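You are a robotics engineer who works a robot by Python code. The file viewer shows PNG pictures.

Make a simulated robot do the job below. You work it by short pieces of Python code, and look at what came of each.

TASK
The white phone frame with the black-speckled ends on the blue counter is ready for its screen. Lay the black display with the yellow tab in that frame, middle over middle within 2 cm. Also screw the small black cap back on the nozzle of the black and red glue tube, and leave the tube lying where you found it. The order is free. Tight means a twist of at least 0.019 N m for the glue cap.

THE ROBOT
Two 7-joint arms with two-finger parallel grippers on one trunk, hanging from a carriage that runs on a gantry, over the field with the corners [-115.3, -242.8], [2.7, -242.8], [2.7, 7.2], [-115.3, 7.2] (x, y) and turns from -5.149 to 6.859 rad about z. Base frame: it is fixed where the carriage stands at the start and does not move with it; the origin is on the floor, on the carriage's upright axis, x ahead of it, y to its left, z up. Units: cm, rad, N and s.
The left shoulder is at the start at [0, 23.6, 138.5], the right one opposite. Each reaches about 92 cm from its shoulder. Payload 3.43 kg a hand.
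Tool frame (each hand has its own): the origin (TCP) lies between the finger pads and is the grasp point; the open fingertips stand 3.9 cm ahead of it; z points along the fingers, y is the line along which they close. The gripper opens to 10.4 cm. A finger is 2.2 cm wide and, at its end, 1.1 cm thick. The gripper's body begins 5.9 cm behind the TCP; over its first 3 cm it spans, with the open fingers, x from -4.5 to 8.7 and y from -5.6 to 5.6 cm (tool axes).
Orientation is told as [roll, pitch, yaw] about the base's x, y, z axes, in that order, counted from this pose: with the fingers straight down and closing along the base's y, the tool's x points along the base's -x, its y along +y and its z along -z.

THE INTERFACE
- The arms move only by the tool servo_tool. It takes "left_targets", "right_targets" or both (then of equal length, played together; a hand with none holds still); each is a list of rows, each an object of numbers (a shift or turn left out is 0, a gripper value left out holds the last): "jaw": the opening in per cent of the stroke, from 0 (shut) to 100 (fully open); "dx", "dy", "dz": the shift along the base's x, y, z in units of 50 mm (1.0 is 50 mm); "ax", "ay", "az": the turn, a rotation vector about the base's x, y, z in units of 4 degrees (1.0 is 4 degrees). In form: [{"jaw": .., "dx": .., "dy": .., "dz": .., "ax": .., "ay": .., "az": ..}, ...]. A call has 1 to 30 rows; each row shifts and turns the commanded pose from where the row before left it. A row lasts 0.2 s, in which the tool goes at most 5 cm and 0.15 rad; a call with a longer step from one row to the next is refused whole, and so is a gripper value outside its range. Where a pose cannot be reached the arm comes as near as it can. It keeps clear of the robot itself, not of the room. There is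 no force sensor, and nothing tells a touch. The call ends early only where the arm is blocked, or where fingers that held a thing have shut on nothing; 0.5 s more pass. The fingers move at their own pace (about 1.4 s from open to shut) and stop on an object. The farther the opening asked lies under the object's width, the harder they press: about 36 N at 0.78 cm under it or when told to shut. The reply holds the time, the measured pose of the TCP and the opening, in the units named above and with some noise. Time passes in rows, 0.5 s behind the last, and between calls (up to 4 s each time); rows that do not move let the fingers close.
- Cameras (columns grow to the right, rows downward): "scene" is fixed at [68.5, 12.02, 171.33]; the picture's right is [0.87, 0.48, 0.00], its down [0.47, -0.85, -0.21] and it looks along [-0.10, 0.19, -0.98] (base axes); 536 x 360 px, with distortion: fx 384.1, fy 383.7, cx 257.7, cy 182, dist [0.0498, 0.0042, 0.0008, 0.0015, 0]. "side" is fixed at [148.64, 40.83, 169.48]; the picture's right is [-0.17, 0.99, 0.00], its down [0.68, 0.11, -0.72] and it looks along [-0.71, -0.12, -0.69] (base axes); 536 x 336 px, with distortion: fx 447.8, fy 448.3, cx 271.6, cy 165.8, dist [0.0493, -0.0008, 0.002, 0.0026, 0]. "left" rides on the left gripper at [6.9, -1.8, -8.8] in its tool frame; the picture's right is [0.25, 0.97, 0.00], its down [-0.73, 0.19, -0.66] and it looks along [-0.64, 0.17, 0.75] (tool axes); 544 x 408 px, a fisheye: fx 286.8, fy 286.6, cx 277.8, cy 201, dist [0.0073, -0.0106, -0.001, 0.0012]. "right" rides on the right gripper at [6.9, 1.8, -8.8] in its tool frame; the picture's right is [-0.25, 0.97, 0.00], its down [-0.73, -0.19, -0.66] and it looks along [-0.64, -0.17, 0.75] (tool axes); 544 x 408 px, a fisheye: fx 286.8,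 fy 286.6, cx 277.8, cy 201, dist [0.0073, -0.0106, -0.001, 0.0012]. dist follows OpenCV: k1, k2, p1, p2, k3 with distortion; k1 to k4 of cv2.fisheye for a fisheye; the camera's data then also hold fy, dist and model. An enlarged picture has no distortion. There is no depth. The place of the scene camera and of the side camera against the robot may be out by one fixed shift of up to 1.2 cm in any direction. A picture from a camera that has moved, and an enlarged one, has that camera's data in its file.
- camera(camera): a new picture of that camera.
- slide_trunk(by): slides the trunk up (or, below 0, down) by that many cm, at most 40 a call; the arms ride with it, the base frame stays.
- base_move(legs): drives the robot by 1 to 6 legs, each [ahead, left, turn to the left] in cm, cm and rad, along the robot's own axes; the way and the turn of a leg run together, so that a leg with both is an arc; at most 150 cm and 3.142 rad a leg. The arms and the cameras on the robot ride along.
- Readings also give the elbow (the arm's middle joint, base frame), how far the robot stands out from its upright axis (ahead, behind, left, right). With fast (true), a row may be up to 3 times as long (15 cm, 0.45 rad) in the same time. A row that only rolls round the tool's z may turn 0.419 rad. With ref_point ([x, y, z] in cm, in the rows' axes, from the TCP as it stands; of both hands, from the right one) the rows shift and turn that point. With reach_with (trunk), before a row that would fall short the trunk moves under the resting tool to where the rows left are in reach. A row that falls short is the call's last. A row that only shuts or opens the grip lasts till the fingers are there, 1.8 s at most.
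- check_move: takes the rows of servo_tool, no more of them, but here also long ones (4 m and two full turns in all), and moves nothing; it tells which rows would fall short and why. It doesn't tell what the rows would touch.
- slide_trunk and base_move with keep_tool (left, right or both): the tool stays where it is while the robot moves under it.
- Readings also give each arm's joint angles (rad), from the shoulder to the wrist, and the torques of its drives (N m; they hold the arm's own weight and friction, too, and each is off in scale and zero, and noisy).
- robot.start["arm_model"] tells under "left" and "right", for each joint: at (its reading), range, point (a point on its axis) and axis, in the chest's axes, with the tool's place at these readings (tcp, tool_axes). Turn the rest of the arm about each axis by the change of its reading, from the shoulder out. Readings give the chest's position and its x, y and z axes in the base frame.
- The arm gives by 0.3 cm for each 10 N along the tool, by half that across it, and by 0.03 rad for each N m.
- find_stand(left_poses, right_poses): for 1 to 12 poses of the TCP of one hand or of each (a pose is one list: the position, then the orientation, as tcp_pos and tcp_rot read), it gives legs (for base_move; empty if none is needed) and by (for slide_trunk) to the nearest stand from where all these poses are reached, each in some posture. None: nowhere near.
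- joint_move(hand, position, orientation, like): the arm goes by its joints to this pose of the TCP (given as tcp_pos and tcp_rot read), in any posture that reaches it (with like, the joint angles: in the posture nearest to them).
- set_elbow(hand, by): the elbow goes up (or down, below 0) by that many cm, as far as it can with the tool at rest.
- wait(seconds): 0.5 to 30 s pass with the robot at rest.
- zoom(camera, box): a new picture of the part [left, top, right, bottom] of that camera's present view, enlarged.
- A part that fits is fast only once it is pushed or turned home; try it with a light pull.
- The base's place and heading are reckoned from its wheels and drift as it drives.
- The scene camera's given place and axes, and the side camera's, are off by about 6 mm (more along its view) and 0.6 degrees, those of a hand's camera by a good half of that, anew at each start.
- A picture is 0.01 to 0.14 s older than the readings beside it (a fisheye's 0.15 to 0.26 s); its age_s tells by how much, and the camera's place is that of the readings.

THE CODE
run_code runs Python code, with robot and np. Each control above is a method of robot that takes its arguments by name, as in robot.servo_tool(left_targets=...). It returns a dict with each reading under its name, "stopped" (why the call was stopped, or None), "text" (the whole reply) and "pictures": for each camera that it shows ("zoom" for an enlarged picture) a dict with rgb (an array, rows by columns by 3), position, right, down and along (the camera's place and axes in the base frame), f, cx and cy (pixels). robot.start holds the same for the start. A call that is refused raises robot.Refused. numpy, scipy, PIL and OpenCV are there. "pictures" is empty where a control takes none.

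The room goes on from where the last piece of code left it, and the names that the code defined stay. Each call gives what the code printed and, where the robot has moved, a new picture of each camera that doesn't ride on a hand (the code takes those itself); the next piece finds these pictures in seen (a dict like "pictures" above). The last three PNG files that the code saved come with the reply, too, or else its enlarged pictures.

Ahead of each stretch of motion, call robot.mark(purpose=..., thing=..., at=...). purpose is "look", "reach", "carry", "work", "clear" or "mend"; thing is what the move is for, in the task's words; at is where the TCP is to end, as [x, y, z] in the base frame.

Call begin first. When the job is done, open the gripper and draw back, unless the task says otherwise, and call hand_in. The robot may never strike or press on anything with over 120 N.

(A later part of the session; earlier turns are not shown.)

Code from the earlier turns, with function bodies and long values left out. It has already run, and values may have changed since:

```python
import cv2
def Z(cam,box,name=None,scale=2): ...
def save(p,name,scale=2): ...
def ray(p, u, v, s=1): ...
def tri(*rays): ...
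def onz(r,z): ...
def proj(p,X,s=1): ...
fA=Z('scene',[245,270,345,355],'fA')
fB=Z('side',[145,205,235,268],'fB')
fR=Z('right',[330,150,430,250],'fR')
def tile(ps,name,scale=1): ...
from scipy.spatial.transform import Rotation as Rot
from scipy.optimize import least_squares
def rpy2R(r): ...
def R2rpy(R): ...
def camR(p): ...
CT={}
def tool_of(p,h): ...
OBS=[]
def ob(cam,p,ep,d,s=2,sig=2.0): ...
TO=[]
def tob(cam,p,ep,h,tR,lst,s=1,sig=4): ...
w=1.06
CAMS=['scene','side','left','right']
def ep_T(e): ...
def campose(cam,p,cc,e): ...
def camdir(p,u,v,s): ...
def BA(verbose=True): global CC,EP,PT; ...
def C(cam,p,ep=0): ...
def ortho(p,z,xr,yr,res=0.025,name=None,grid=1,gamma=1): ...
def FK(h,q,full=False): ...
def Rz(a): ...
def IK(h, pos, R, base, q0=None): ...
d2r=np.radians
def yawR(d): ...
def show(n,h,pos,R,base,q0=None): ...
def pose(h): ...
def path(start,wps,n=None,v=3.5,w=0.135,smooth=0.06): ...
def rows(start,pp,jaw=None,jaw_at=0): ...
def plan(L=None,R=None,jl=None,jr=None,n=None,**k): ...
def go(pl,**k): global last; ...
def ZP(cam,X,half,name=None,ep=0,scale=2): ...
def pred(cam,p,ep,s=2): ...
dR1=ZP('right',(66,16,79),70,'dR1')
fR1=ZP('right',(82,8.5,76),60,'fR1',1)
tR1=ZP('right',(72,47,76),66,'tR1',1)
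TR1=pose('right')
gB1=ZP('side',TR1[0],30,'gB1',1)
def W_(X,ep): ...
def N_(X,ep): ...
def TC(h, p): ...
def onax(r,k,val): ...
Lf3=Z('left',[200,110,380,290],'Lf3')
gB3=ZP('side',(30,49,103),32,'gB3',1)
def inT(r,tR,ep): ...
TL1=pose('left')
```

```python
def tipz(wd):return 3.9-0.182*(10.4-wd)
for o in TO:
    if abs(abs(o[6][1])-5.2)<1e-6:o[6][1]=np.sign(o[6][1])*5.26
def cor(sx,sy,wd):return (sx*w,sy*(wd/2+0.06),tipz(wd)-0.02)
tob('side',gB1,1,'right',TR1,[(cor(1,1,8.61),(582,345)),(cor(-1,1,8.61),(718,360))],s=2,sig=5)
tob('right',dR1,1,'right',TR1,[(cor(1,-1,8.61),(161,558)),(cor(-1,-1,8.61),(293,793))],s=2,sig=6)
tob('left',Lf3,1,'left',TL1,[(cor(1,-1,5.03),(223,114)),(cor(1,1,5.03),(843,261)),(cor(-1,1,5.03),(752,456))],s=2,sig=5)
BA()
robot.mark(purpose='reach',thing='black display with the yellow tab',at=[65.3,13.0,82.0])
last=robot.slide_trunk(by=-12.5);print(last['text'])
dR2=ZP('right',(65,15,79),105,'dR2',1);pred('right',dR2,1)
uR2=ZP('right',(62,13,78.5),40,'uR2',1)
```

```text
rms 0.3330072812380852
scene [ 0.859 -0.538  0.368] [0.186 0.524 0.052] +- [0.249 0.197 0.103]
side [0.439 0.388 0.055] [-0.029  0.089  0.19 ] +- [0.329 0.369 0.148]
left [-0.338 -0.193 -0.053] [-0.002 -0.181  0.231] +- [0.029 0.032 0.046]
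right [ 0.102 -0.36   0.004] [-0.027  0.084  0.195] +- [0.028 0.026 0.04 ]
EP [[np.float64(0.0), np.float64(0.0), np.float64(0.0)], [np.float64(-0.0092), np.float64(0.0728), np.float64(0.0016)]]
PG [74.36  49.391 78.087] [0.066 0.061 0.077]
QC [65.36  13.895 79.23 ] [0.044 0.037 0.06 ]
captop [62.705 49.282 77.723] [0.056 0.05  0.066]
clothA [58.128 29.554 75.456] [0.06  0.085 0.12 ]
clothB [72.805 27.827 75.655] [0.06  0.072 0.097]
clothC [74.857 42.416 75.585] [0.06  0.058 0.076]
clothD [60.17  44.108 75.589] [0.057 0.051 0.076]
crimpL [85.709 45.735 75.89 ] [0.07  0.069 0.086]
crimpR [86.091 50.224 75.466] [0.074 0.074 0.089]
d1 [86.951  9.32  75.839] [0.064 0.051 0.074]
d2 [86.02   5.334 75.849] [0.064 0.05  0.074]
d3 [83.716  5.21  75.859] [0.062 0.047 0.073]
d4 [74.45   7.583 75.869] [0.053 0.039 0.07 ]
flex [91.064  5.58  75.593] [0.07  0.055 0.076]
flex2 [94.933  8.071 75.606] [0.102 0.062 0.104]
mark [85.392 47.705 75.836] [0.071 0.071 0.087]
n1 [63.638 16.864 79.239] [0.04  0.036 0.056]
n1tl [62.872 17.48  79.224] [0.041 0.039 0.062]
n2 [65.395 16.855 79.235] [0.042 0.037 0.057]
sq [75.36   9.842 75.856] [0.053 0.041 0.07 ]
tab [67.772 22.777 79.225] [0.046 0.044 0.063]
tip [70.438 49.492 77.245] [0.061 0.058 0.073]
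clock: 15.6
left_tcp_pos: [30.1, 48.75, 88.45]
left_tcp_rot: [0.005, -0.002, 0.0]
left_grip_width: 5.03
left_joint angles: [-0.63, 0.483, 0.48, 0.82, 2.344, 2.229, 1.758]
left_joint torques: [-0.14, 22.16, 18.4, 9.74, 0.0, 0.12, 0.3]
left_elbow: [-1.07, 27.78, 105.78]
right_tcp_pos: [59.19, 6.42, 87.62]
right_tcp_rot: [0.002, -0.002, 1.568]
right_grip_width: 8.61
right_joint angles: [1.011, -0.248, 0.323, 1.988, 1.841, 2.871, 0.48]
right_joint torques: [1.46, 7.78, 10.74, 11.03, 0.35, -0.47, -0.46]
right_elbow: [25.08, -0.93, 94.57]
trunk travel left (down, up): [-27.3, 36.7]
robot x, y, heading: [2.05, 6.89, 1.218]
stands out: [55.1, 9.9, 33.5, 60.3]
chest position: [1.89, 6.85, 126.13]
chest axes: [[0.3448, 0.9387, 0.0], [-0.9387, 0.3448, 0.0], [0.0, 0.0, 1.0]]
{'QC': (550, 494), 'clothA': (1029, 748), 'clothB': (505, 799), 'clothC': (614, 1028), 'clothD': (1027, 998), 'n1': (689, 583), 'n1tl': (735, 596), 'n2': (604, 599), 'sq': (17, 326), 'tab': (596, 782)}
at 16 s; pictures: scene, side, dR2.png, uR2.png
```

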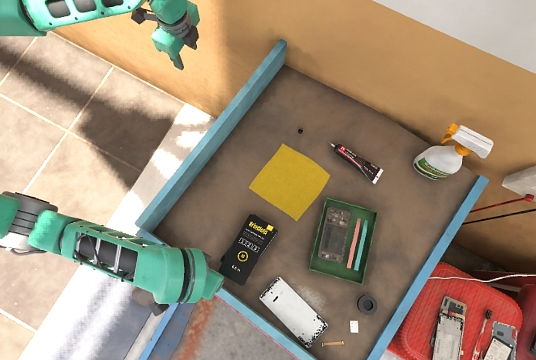

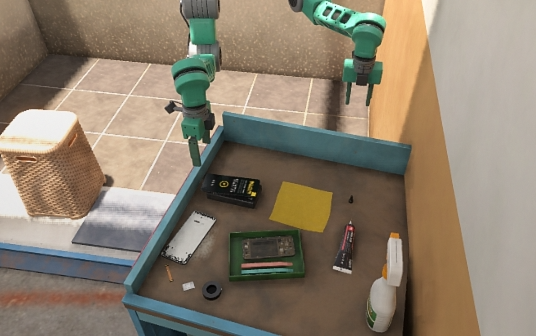

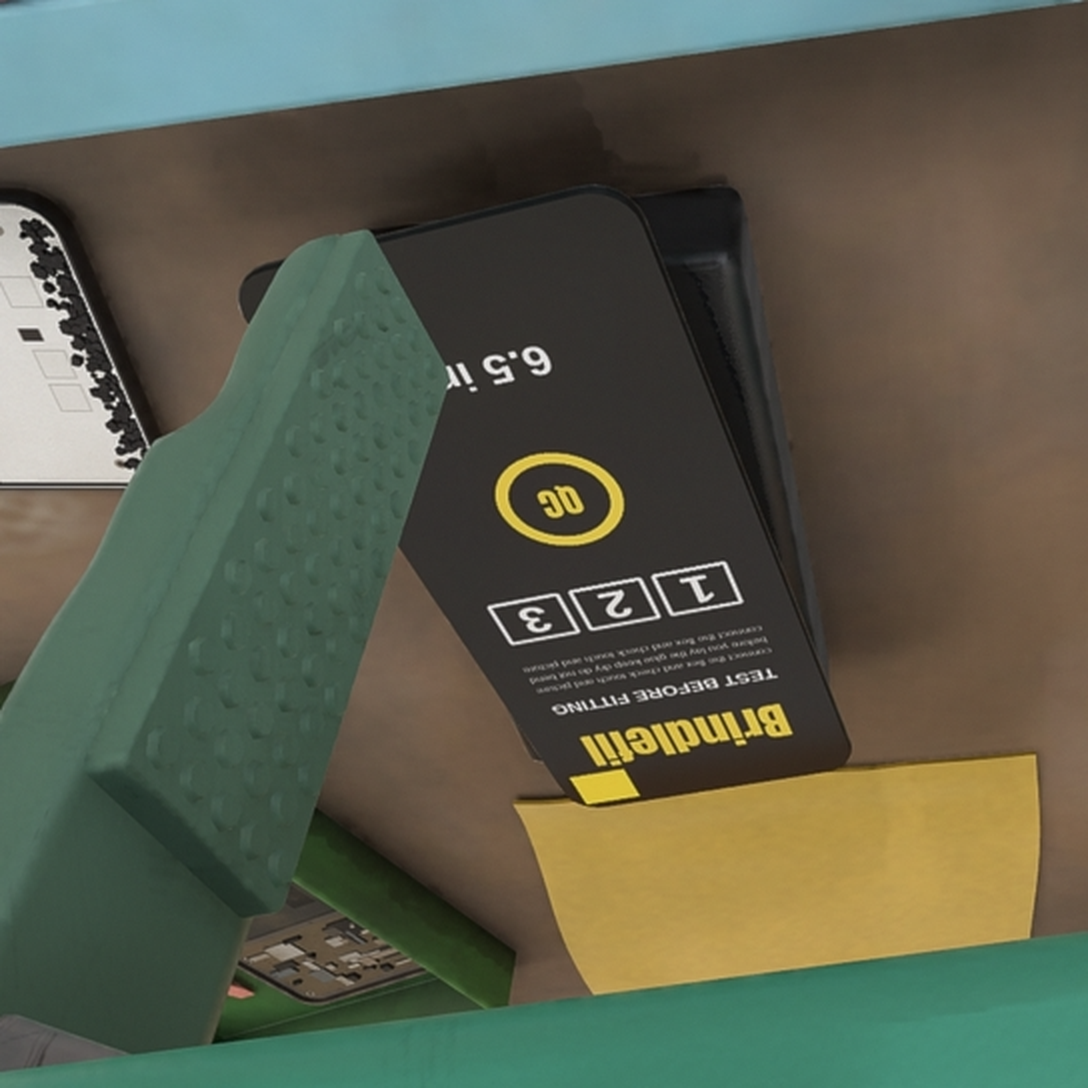

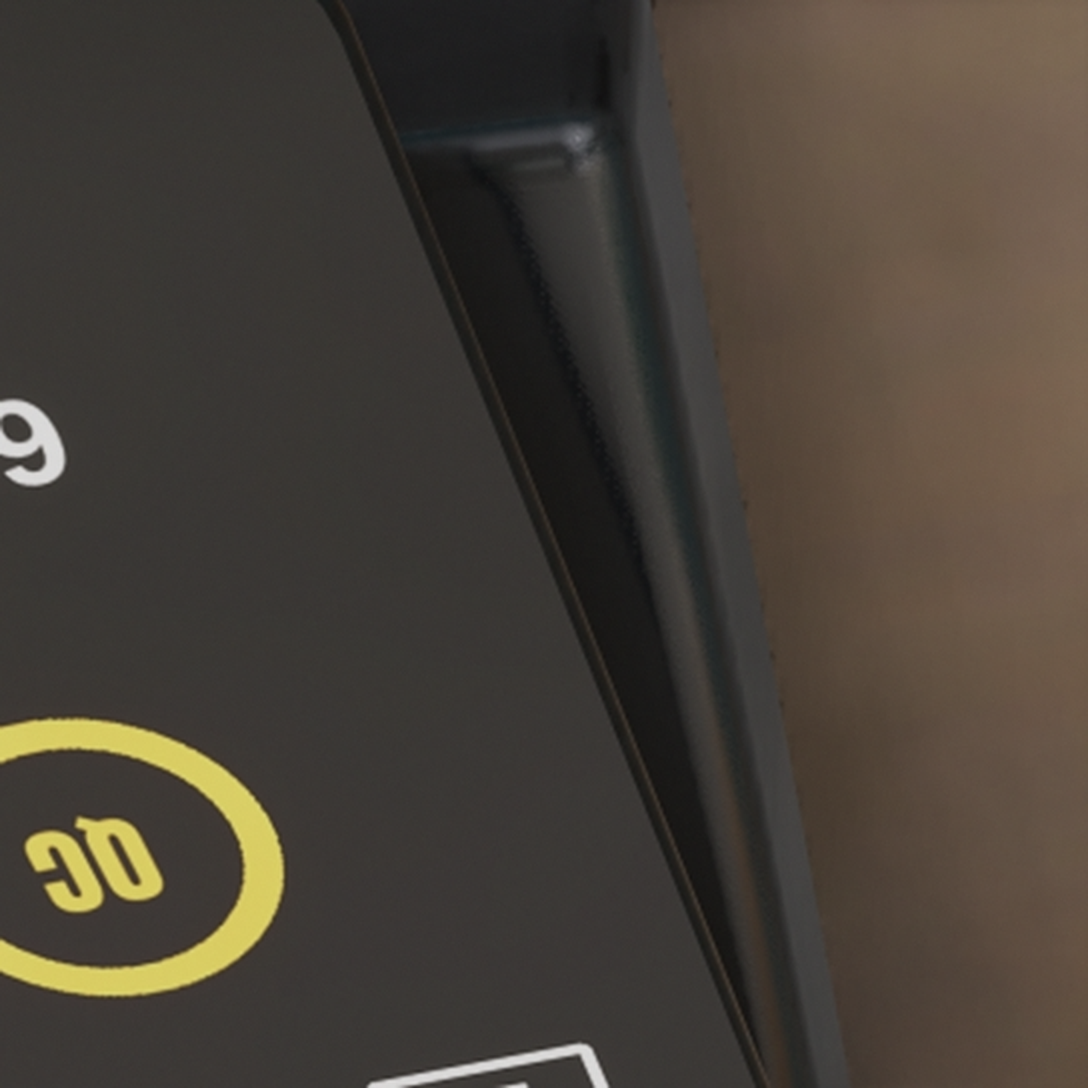

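```python
ob('right',dR2,1,{'QC':(560,501),'clothA':(1036,754),'clothB':(513,805),'n1':(698,590),'n1tl':(744,602),'n2':(614,605),'tab':(604,788),'sq':(31,334)})
from scipy.sparse import lil_matrix
def BA(verbose=True):
    global CC,EP,PT,PN
    names=sorted({o[3] for o in OBS});ne=max([o[2] for o in OBS]+[o[2] for o in TO])
    def key(h,t):return (h,)+tuple(np.round(t,2))
    KO=[key(o[0],tool_of(o[1],o[0])[0]) if o[0] in CT else None for o in OBS];KT=[key(o[3],o[4]) for o in TO]
    keys=sorted({k for k in KO+KT if k});nk=len(keys)
    X0=[PT[n] if n in PT else tri(*[ray(o[1],*o[4:7]) for o in OBS if o[3]==n])[0] for n in names]
    D=[camdir(o[1],*o[4:7]) for o in OBS];DT=[camdir(o[1],*o[7:10]) for o in TO]
    NP={id(o[1]):(np.array(o[1]['position']),camR(o[1])) for o in OBS+TO}
    def unpack(x):
        cc={c:x[6*i:6*i+6] for i,c in enumerate(CAMS)}
        ep=[np.zeros(3)]+[x[24+3*i:27+3*i] for i in range(ne)];a=24+3*ne
        pn={k:x[a+6*i:a+6*i+6] for i,k in enumerate(keys)};a+=6*nk
        return cc,ep,pn,{n:x[a+3*i:a+3+3*i] for i,n in enumerate(names)}
    rv=lambda v:cv2.Rodrigues(np.array(v,float))[0]
    def res(x):
        cc,ep,pn,pt=unpack(x);r=[];cache={}
        def TW(k,e):
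            Rn=rv(pn[k][3:]);t0=np.array(k[1:]);Re=rv([0,0,e[2]]);te=np.array([e[0],e[1],0])
            return Re@Rn,Re@(t0-Rn@t0+pn[k][:3])+te
        def cp(o,k):
            i=id(o[1])
            if i not in cache:
                c,R=NP[i];c=c+R@cc[o[0]][:3];R=R@rv(cc[o[0]][3:])
                if o[0] in CT:A,b=TW(k,ep[o[2]]);c=A@c+b;R=A@R
                cache[i]=(c,R)
            return cache[i]
        for o,d,k in zip(OBS,D,KO):
            c,R=cp(o,k);v=R.T@(pt[o[3]]-c);r.append((v[:2]/v[2]-d[:2]/d[2])*o[1]['f']*o[6]/o[7])
        for o,d,k in zip(TO,DT,KT):
            c,R=cp(o,k);A,b=TW(k,ep[o[2]]);v=R.T@(A@(o[4]+o[5]@o[6])+b-c);r.append((v[:2]/v[2]-d[:2]/d[2])*o[1]['f']*o[9]/o[10])
        for c in CAMS:
            k=(0.9,0.01) if c in('scene','side') else (0.3,0.006);r+=[cc[c][:3]/k[0],cc[c][3:]/k[1]]
        for e in ep[1:]:r.append(e/np.array([1.5,1.5,0.03]))
        for k in keys:r+=[pn[k][:3]/0.07,pn[k][3:]/0.0012]
        return np.concatenate(r)
    s=least_squares(res,np.concatenate([np.zeros(24+3*ne+6*nk)]+X0),x_scale='jac');CC,EP,PN,PT=unpack(s.x)
    sp=unpack(np.sqrt(np.diag(np.linalg.inv(s.jac.T@s.jac))))[3]
    print('rms',np.sqrt(np.mean(s.fun**2)),'EP',[np.round(e,4).tolist() for e in EP])
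    if verbose:
        for c in CAMS:print(c,CC[c][:3],np.degrees(CC[c][3:]))
        for k in keys:print(k[0],np.array(k[1:]),PN[k][:3],np.degrees(PN[k][3:]))
        for n in names:print(n,PT[n],sp[n])
    for i,o in enumerate(OBS+TO):
        if np.abs(s.fun[2*i:2*i+2]).max()>2:print('big',o[0],o[3],s.fun[2*i:2*i+2])
BA()
g=N_((PT['QC'][0],PT['QC'][1]-0.9,PT['QC'][2]-0.45+tipz(6.84)),1);print(g)
pl=plan(R=[(g+[0,0,2.5],yawR(90)),(g,yawR(90)),(g+[0,0,3],yawR(90)),((79.2,10,85),yawR(-14.9)),((79.2,9.3,79),yawR(-14.9))])
print(robot.check_move(**pl)['text'])
```

```text
rms 0.32633704362506555 EP [[0.0, 0.0, 0.0], [0.0408, 0.0006, 0.0019]]
scene [ 0.897 -0.469  0.46 ] [0.247 0.477 0.035]
side [0.453 0.413 0.239] [0.008 0.088 0.149]
left [-0.339 -0.188 -0.056] [ 0.006 -0.169  0.198]
right [ 0.082 -0.35   0.016] [0.029 0.14  0.254]
left [ 30.08  48.84 101.  ] [-0.01   0.005 -0.007] [0.002 0.003 0.004]
left [ 38.9   44.65 104.35] [-0.003 -0.017 -0.023] [ 0.008 -0.004 -0.014]
right [ 51.58  -1.71 106.47] [-0.001  0.009 -0.014] [0.009 0.016 0.007]
right [59.08  6.38 87.62] [ 0.056 -0.083  0.007] [-0.024 -0.019 -0.026]
right [59.12  6.21 99.99] [-0.046  0.078  0.042] [0.047 0.024 0.017]
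PG [74.283 49.371 78.132] [0.102 0.099 0.095]
QC [65.319 13.926 79.27 ] [0.077 0.074 0.07 ]
captop [62.642 49.255 77.782] [0.092 0.086 0.084]
clothA [58.079 29.552 75.562] [0.082 0.1   0.104]
clothB [72.732 27.834 75.718] [0.091 0.099 0.1  ]
clothC [74.78  42.408 75.632] [0.098 0.095 0.094]
clothD [60.105 44.094 75.658] [0.091 0.085 0.093]
crimpL [85.615 45.726 75.927] [0.111 0.11  0.107]
crimpR [85.994 50.208 75.504] [0.116 0.114 0.111]
d1 [86.872  9.362 75.857] [0.104 0.096 0.093]
d2 [85.944  5.381 75.864] [0.104 0.095 0.093]
d3 [83.644  5.256 75.876] [0.101 0.092 0.091]
d4 [74.392  7.624 75.899] [0.09  0.082 0.085]
flex [90.979  5.628 75.603] [0.111 0.101 0.097]
flex2 [94.843  8.118 75.611] [0.135 0.107 0.121]
mark [85.297 47.692 75.874] [0.113 0.111 0.108]
n1 [63.598 16.891 79.281] [0.074 0.073 0.068]
n1tl [62.833 17.503 79.264] [0.074 0.074 0.072]
n2 [65.349 16.883 79.274] [0.076 0.074 0.069]
sq [75.291  9.888 75.879] [0.089 0.082 0.082]
tab [67.726 22.794 79.274] [0.079 0.079 0.074]
tip [70.365 49.47  77.297] [0.099 0.095 0.091]
[65.303 12.899 82.072]
every row is in reach
at 16 s; pictures: scene, side
```

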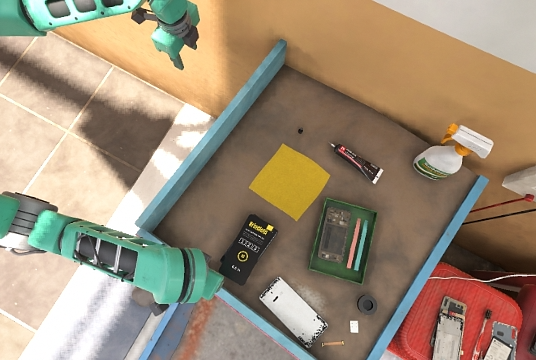

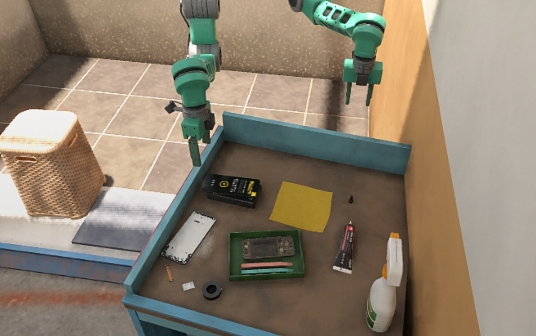

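```python
def locate(h,p,ep,d,s=2,P=None):
    P=P or PT;t,R=tool_of(p,h);Re,te=ep_T(EP[ep]);t=Re@t+te;R=Re@R;q=TC(h,p)
    def f(x):
        Rr=Rot.from_rotvec(x[3:]).as_matrix()@R
        return np.concatenate([(proj(q,Rr.T@(P[k]-t-x[:3]),s)-uv)/2 for k,uv in d.items()]+[x[:3]/0.3,x[3:]/0.002])
    r=least_squares(f,np.zeros(6),x_scale='jac');print('locate',r.x[:3],np.degrees(r.x[3:]),np.abs(r.fun).max())
    return t+r.x[:3],Rot.from_rotvec(r.x[3:]).as_matrix()@R
go(plan(R=[(g+[0,0,2.2],yawR(89.9)),(g,yawR(89.9),4)],v=3))
dR3=ZP('right',(65.3,14,79.3),125,'dR3',1);pred('right',dR3,1)
dB3=ZP('side',(65.3,14,80),40,'dB3',1)
```

```text
clock: 17.4
left_tcp_pos: [30.09, 48.75, 88.42]
left_tcp_rot: [0.005, 0.0, 0.0]
left_grip_width: 5.03
left_joint angles: [-0.63, 0.483, 0.478, 0.82, 2.344, 2.227, 1.758]
left_joint torques: [-0.28, 21.93, 18.82, 10.12, -0.05, 0.25, 0.19]
left_elbow: [-1.45, 27.94, 105.32]
right_tcp_pos: [65.36, 12.73, 82.1]
right_tcp_rot: [0.002, -0.002, 1.568]
right_grip_width: 8.61
right_joint angles: [0.894, 0.063, 0.07, 1.778, 2.187, 2.466, 0.941]
right_joint torques: [2.05, 12.18, 11.37, 11.4, 0.39, -0.29, -0.46]
right_elbow: [30.43, 1.03, 94.58]
right joints allow a turn about the tool's z of: [2.094, -4.014]
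trunk travel left (down, up): [-27.3, 36.7]
robot x, y, heading: [2.05, 6.89, 1.218]
stands out: [55.1, 10.0, 33.5, 63.7]
chest position: [1.89, 6.85, 126.12]
chest axes: [[0.3448, 0.9387, 0.0], [-0.9387, 0.3448, 0.0], [0.0, 0.0, 1.0]]
{'QC': (540, 572), 'clothA': (987, 922), 'clothB': (396, 979), 'n1': (702, 704), 'n1tl': (758, 722), 'n2': (587, 725), 'tab': (536, 962)}
at 17 s; pictures: scene, side, dR3.png, dB3.png
```

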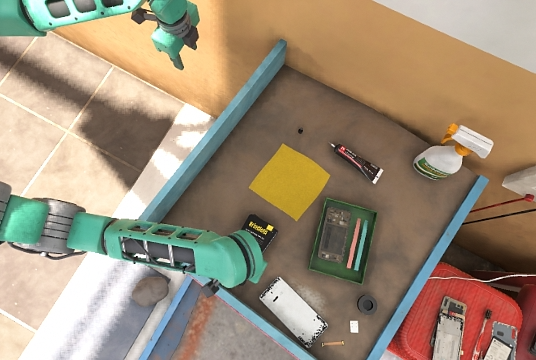

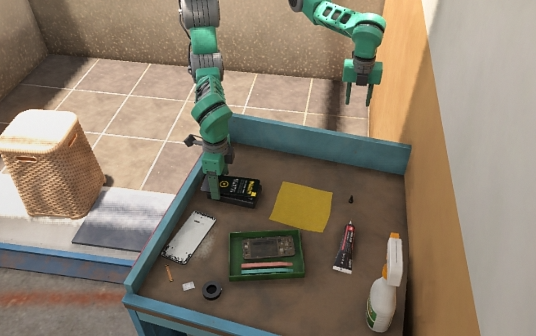

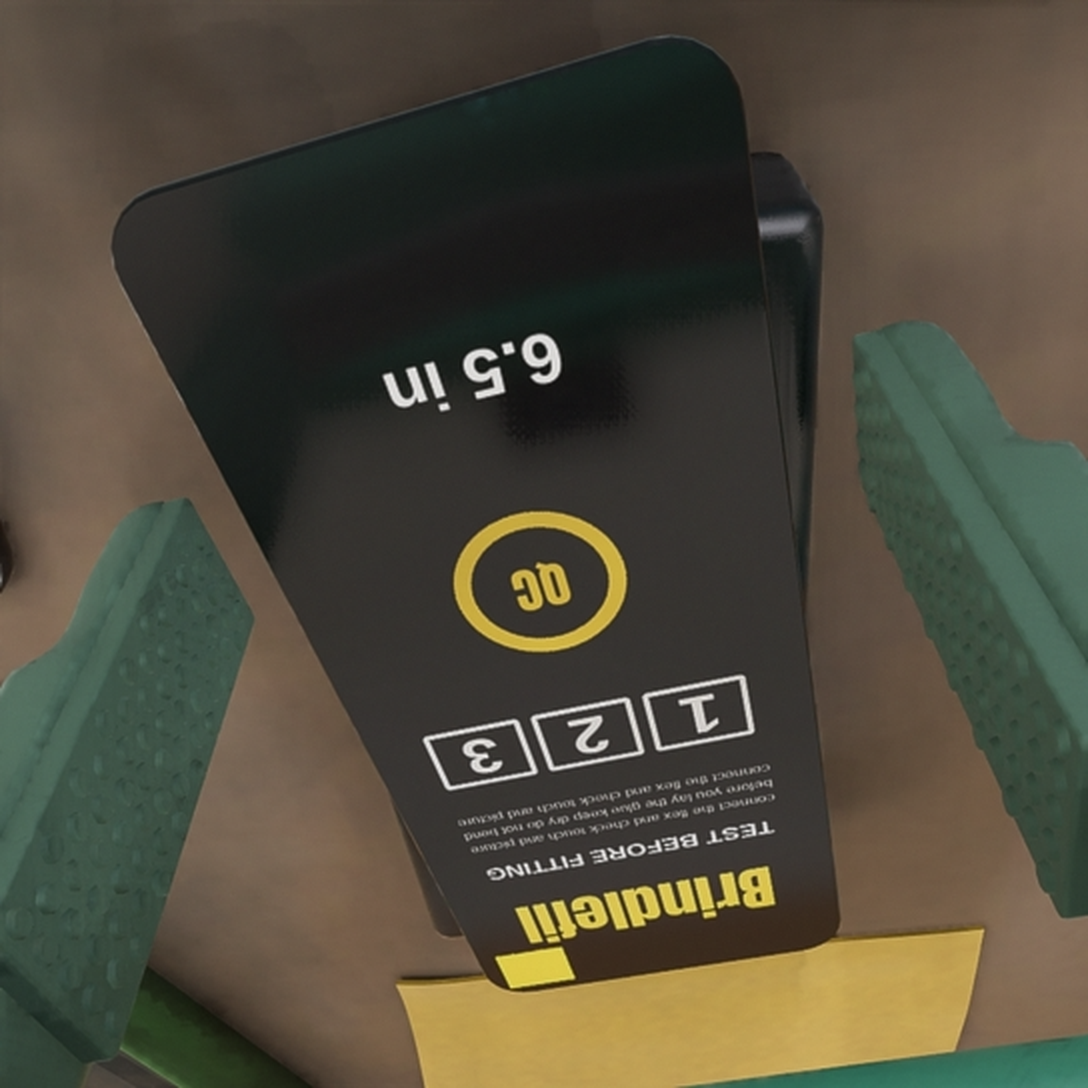

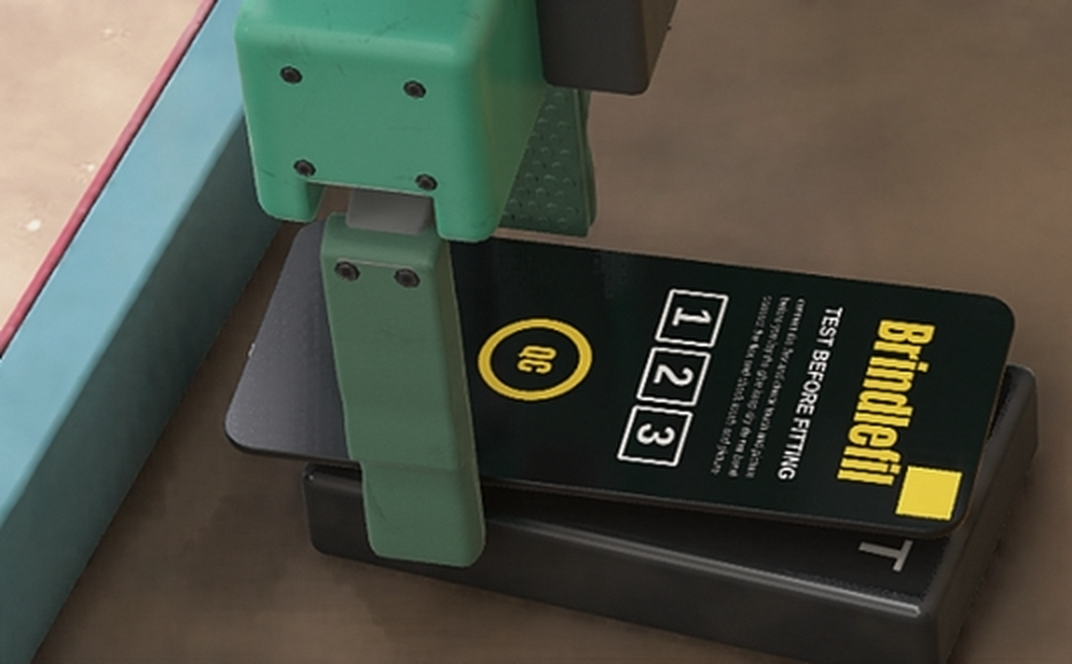

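```python
d3={'QC':(541,586),'clothA':(984,928),'clothB':(396,984),'n1':(700,715),'n1tl':(755,733),'n2':(588,736),'tab':(537,969)}
t,R=locate('right',dR3,1,d3);print(t,R2rpy(R),{k:R.T@(PT[k]-t) for k in('QC','tab')},tipz(6.84))
ob('right',dR3,1,d3)
TR3=pose('right')
tob('right',dR3,1,'right',TR3,[(cor(1,-1,8.61),(187,497)),(cor(-1,-1,8.61),(254,616)),(cor(1,1,8.61),(853,336))],s=2,sig=4)
tob('side',dB3,1,'right',TR3,[(cor(-1,1,8.61),(587,237))],s=2,sig=4)
BA()
t,R=locate('right',dR3,1,d3);print(t,R2rpy(R),{k:R.T@(PT[k]-t) for k in('QC','tab')},tipz(6.84))
```

```text
locate [-0.052 -0.242  0.013] [-0.009 -0.004  0.018] 0.8071629677231827
[65.257 12.789 82.198] [ 0.002 -0.003  1.567] {'QC': array([-1.131, -0.063,  2.931]), 'tab': array([-10.006,  -2.44 ,   2.945])} 3.25208
rms 0.345087151447773 EP [[0.0, 0.0, 0.0], [0.0356, -0.0428, 0.0019]]
scene [ 0.871 -0.476  0.463] [ 0.252  0.495 -0.001]
side [0.482 0.321 0.263] [-0.027  0.079  0.115]
left [-0.347 -0.197 -0.059] [-0.029 -0.135  0.184]
right [ 0.078 -0.357  0.014] [-0.005  0.165  0.222]
left [ 30.08  48.84 101.  ] [-0.008  0.019 -0.004] [0.007 0.001 0.013]
left [ 38.9   44.65 104.35] [-0.01  -0.027 -0.015] [ 0.003 -0.003 -0.019]
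right [ 51.58  -1.71 106.47] [ 0.008  0.018 -0.011] [0.023 0.02  0.003]
right [59.08  6.38 87.62] [ 0.07  -0.037  0.023] [-0.022 -0.023 -0.025]
right [59.12  6.21 99.99] [-0.034  0.125  0.05 ] [0.046 0.016 0.014]
right [65.29 12.9  82.19] [-0.028 -0.108 -0.038] [ 0.003 -0.003  0.01 ]
PG [74.268 49.383 78.175] [0.099 0.096 0.088]
QC [65.322 13.947 79.297] [0.075 0.073 0.062]
captop [62.63 49.26 77.82] [0.09  0.084 0.077]
clothA [58.088 29.573 75.575] [0.077 0.092 0.085]
clothB [72.734 27.859 75.736] [0.088 0.097 0.088]
clothC [74.769 42.424 75.673] [0.095 0.093 0.086]
clothD [60.096 44.101 75.695] [0.089 0.083 0.087]
crimpL [85.599 45.746 75.975] [0.107 0.107 0.098]
crimpR [85.975 50.226 75.554] [0.112 0.111 0.102]
d1 [86.875  9.394 75.89 ] [0.101 0.093 0.085]
d2 [85.95   5.413 75.895] [0.101 0.092 0.085]
d3 [83.65   5.287 75.906] [0.099 0.09  0.084]
d4 [74.401  7.649 75.925] [0.088 0.08  0.077]
flex [90.983  5.663 75.637] [0.108 0.098 0.089]
flex2 [94.845  8.155 75.646] [0.132 0.104 0.114]
mark [85.28  47.711 75.922] [0.109 0.108 0.099]
n1 [63.608 16.907 79.301] [0.073 0.072 0.059]
n1tl [62.847 17.522 79.283] [0.072 0.073 0.062]
n2 [65.35  16.9   79.298] [0.074 0.073 0.06 ]
sq [75.299  9.911 75.904] [0.087 0.081 0.074]
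tab [67.72  22.81  79.296] [0.076 0.077 0.064]
tip [70.351 49.48  77.339] [0.096 0.092 0.084]
locate [-0.035 -0.155  0.005] [-0.009 -0.008  0.01 ] 0.5161623723840146
[65.269 12.832 82.19 ] [ 0.002 -0.003  1.567] {'QC': array([-1.108, -0.054,  2.896]), 'tab': array([-9.979, -2.42 ,  2.915])} 3.25208
at 17 s; pictures: none, as the robot has not moved
```

```python
J=lambda cm:float(cm/10.4*100)
go(dict(right_targets=[dict(dz=-0.12/5,jaw=J(6.35)),dict(jaw=J(6.35)),dict(jaw=J(6.35))]))
dR4=ZP('right',(65.3,14,79.3),125,'dR4',1);pred('right',dR4,1)
```

```text
clock: 18.2
left_tcp_pos: [30.1, 48.74, 88.41]
left_tcp_rot: [0.005, -0.002, 0.0]
left_grip_width: 5.03
left_joint angles: [-0.63, 0.483, 0.478, 0.82, 2.344, 2.227, 1.758]
left_joint torques: [0.06, 22.02, 18.57, 9.94, -0.05, 0.15, 0.16]
left_elbow: [-1.45, 27.94, 105.32]
right_tcp_pos: [65.47, 12.65, 81.97]
right_tcp_rot: [0.002, -0.002, 1.568]
right_grip_width: 6.91
right_joint angles: [0.897, 0.065, 0.068, 1.777, 2.192, 2.461, 0.942]
right_joint torques: [1.15, 11.99, 11.15, 10.92, 0.33, -0.17, -0.52]
right_elbow: [30.43, 1.03, 94.58]
right joints allow a turn about the tool's z of: [1.92, -4.014]
trunk travel left (down, up): [-27.3, 36.7]
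robot x, y, heading: [2.05, 6.89, 1.218]
stands out: [55.1, 10.0, 33.5, 63.8]
chest position: [1.89, 6.85, 126.12]
chest axes: [[0.3448, 0.9387, 0.0], [-0.9387, 0.3448, 0.0], [0.0, 0.0, 1.0]]
{'QC': (537, 567), 'clothA': (987, 909), 'clothB': (390, 966), 'n1': (700, 697), 'n1tl': (756, 715), 'n2': (585, 719), 'tab': (532, 953)}
at 18 s; pictures: scene, side, dR4.png
```

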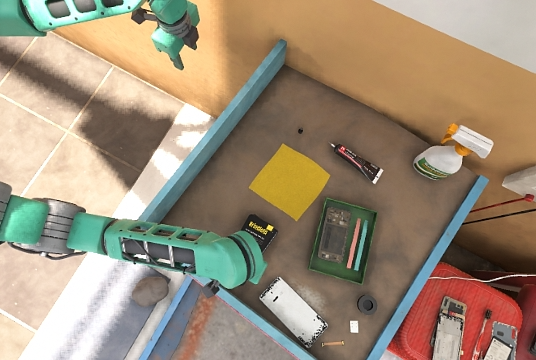

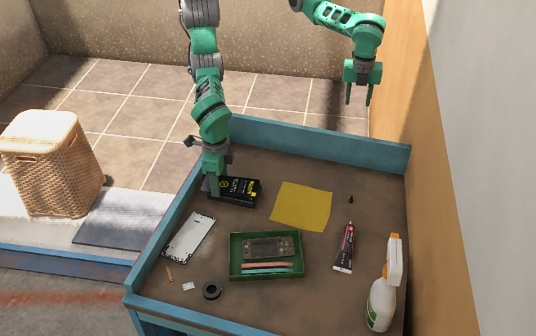

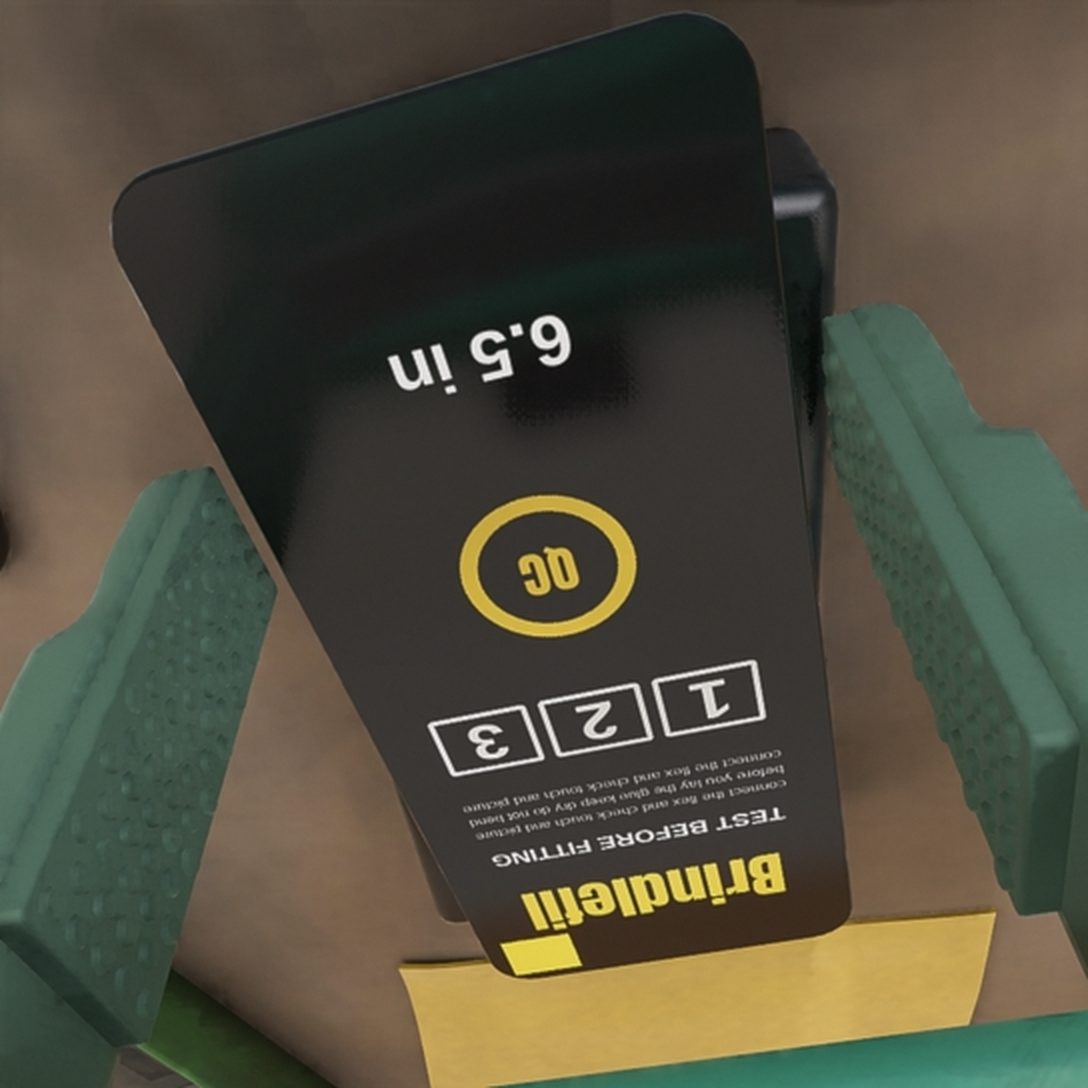

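```python
dR4=ZP('right',(65.3,14,79.3),125,'dR4',1);pred('right',dR4,1);print(pose('right')[0])
dB4=ZP('side',(65.3,14,80),40,'dB4',1)
```

```text
{'QC': (537, 567), 'clothA': (987, 909), 'clothB': (390, 966), 'n1': (700, 697), 'n1tl': (756, 715), 'n2': (585, 719), 'tab': (532, 953)}
[65.21  12.769 81.953]
at 18 s; pictures: dR4.png, dB4.png
```

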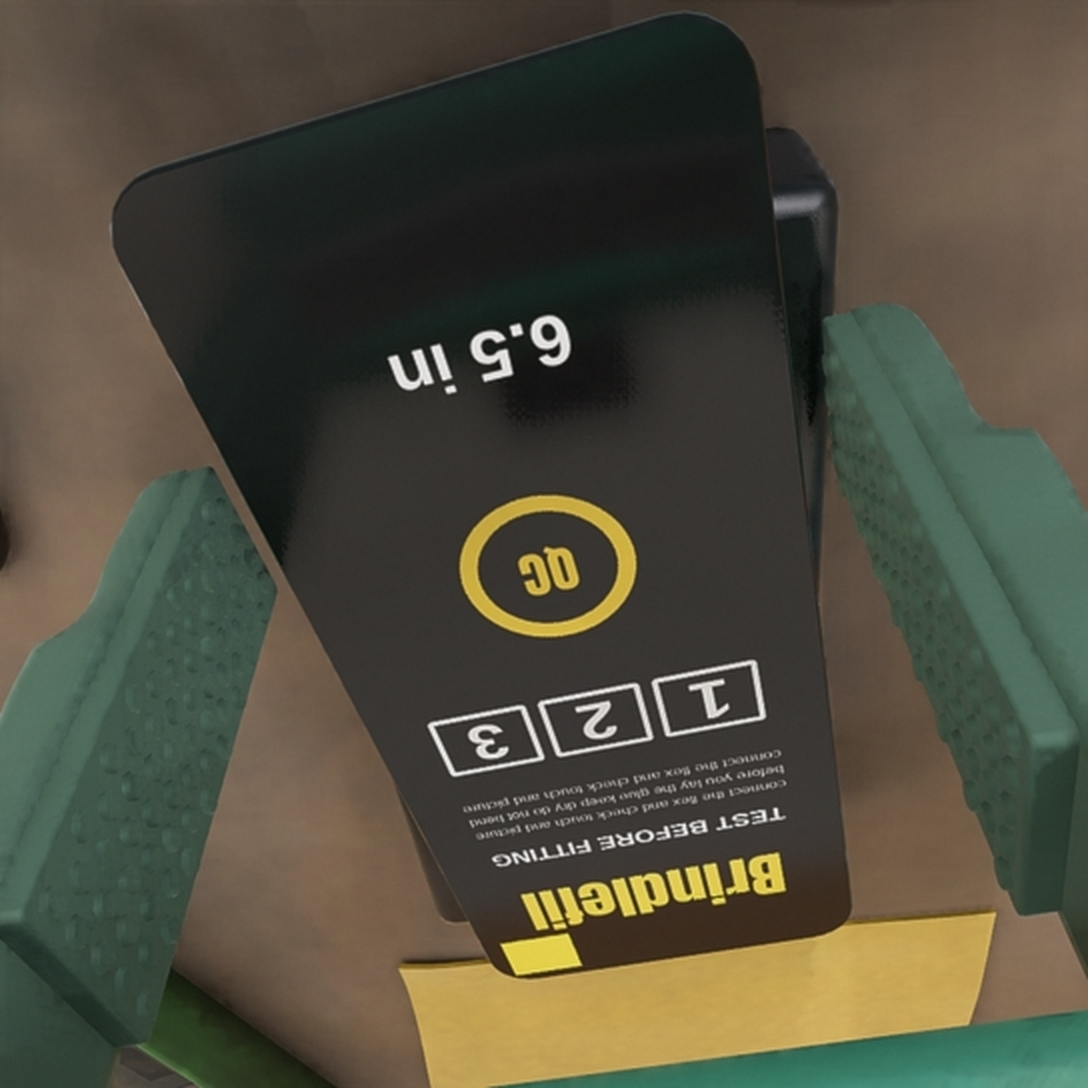

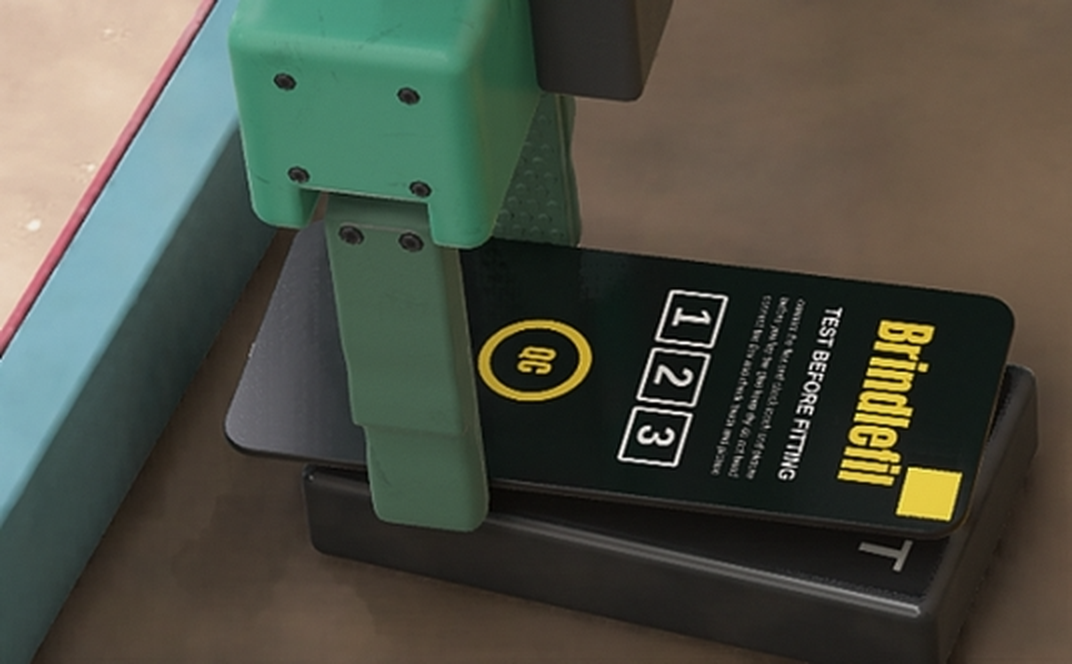

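```python
def brief(r):
    print('stopped',r['stopped'],'t',r['clock'])
    for h in('left','right'):print(h,r[h+'_tcp_pos'],r[h+'_tcp_rot'],r[h+'_grip_width'],r[h+'_joint angles'],r[h+'_joint torques'],r[h+'_elbow'])
    for l in r['text'].split('\n'):
        if not l.startswith(('clock','left_','right_','trunk','robot x','stands','chest axes')):print(l)
def go(pl,**k):
    global last
    last=robot.servo_tool(**pl,**k);brief(last);return last
brief(robot.wait(seconds=0.5))
dR4=ZP('right',(65.3,14,79.3),125,'dR4',1);pred('right',dR4,1);print(pose('right')[0])
```

```text
stopped None t 18.7
left [30.09, 48.75, 88.41] [0.005, 0.0, 0.0] 5.03 [-0.63, 0.483, 0.478, 0.82, 2.344, 2.227, 1.758] [-0.21, 22.25, 18.57, 9.91, -0.04, 0.26, 0.17] [-1.45, 27.94, 105.32]
right [65.46, 12.65, 81.96] [0.002, -0.002, 1.568] 6.91 [0.897, 0.065, 0.068, 1.777, 2.192, 2.459, 0.944] [2.05, 11.77, 11.62, 11.37, 0.38, -0.24, -0.54] [30.43, 1.03, 94.58]
chest position: [1.89, 6.85, 126.12]
{'QC': (541, 567), 'clothA': (992, 910), 'clothB': (395, 966), 'n1': (704, 698), 'n1tl': (761, 716), 'n2': (589, 719), 'tab': (537, 953)}
[65.203 12.777 81.942]
at 19 s; pictures: scene, side, dR4.png
```

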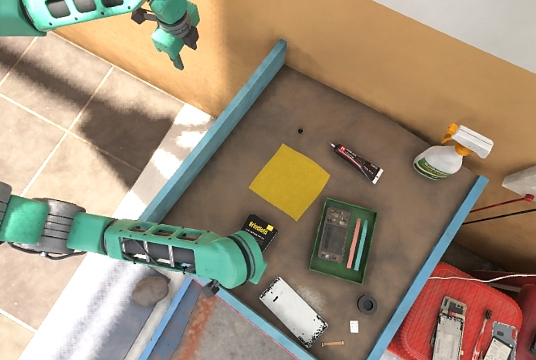

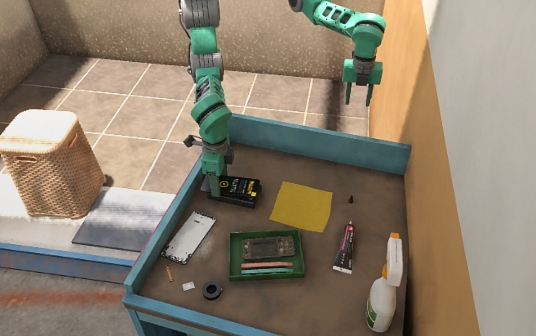

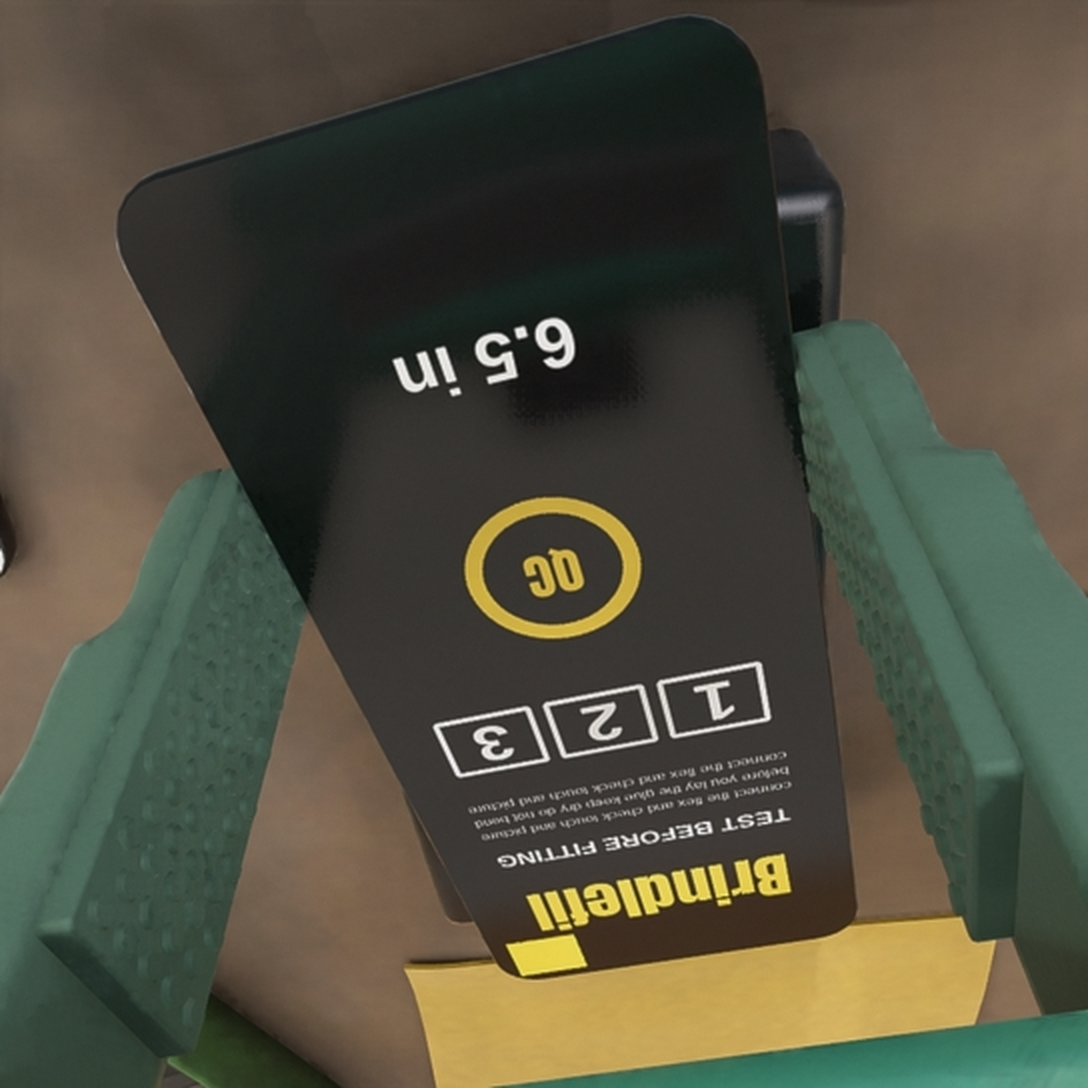

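```python
FC=np.array([81.75,8.735,75.9]);FA=-14.85
u=np.array([np.cos(d2r(FA)),np.sin(d2r(FA)),0])
pz=N_(FC-3.08*u+[0,0,3.05+1.7],1);Rp=yawR(FA-np.degrees(EP[1][2]))
robot.mark(purpose='carry',thing='black display with the yellow tab',at=[float(pz[0]),float(pz[1]),79.0])
def pose(h):
    t,R=tool_of(robot.camera(camera=h)['pictures'][h],h)
    t2=np.array(last[h+'_tcp_pos'])
    return ((t+t2)/2 if np.linalg.norm(t-t2)<0.5 else t),R
t,R=pose('right')
pl=plan(R=[(t+[0,0,2.3],R,3),(pz+[-0.3,0.4,3.4],Rp),(pz,Rp,2.5)])
pl['right_targets']+=[dict(dx=0)]
go(pl)
dR5=ZP('right',W_(pz,1)+u*0.5-[0,0,3],135,'dR5',1);pred('right',dR5,1)
dB5=Z('side',[145,205,235,268],'dB5')
dA5=Z('scene',[245,270,345,355],'dA5')
```

```text
stopped None t 22.9
left [30.09, 48.75, 88.41] [0.005, -0.002, 0.0] 5.03 [-0.63, 0.483, 0.478, 0.82, 2.344, 2.227, 1.758] [-0.03, 22.51, 19.0, 10.0, -0.04, 0.25, 0.18] [-1.45, 27.94, 105.32]
right [78.84, 9.76, 80.67] [0.003, 0.003, -0.262] 6.91 [1.026, 0.525, -0.089, 1.316, 2.379, 2.182, 2.831] [2.03, 17.93, 14.08, 12.06, 0.43, -0.21, -0.44] [42.08, 2.0, 98.9]
right joints allow a turn about the tool's z of: [0.175, -5.76]
chest position: [1.89, 6.85, 126.12]
{'d1': (734, 808), 'd2': (548, 845), 'd3': (486, 783), 'd4': (267, 320), 'flex': (659, 948), 'flex2': (807, 994), 'sq': (439, 294)}
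at 23 s; pictures: scene, side, dR5.png, dB5.png, dA5.png
```

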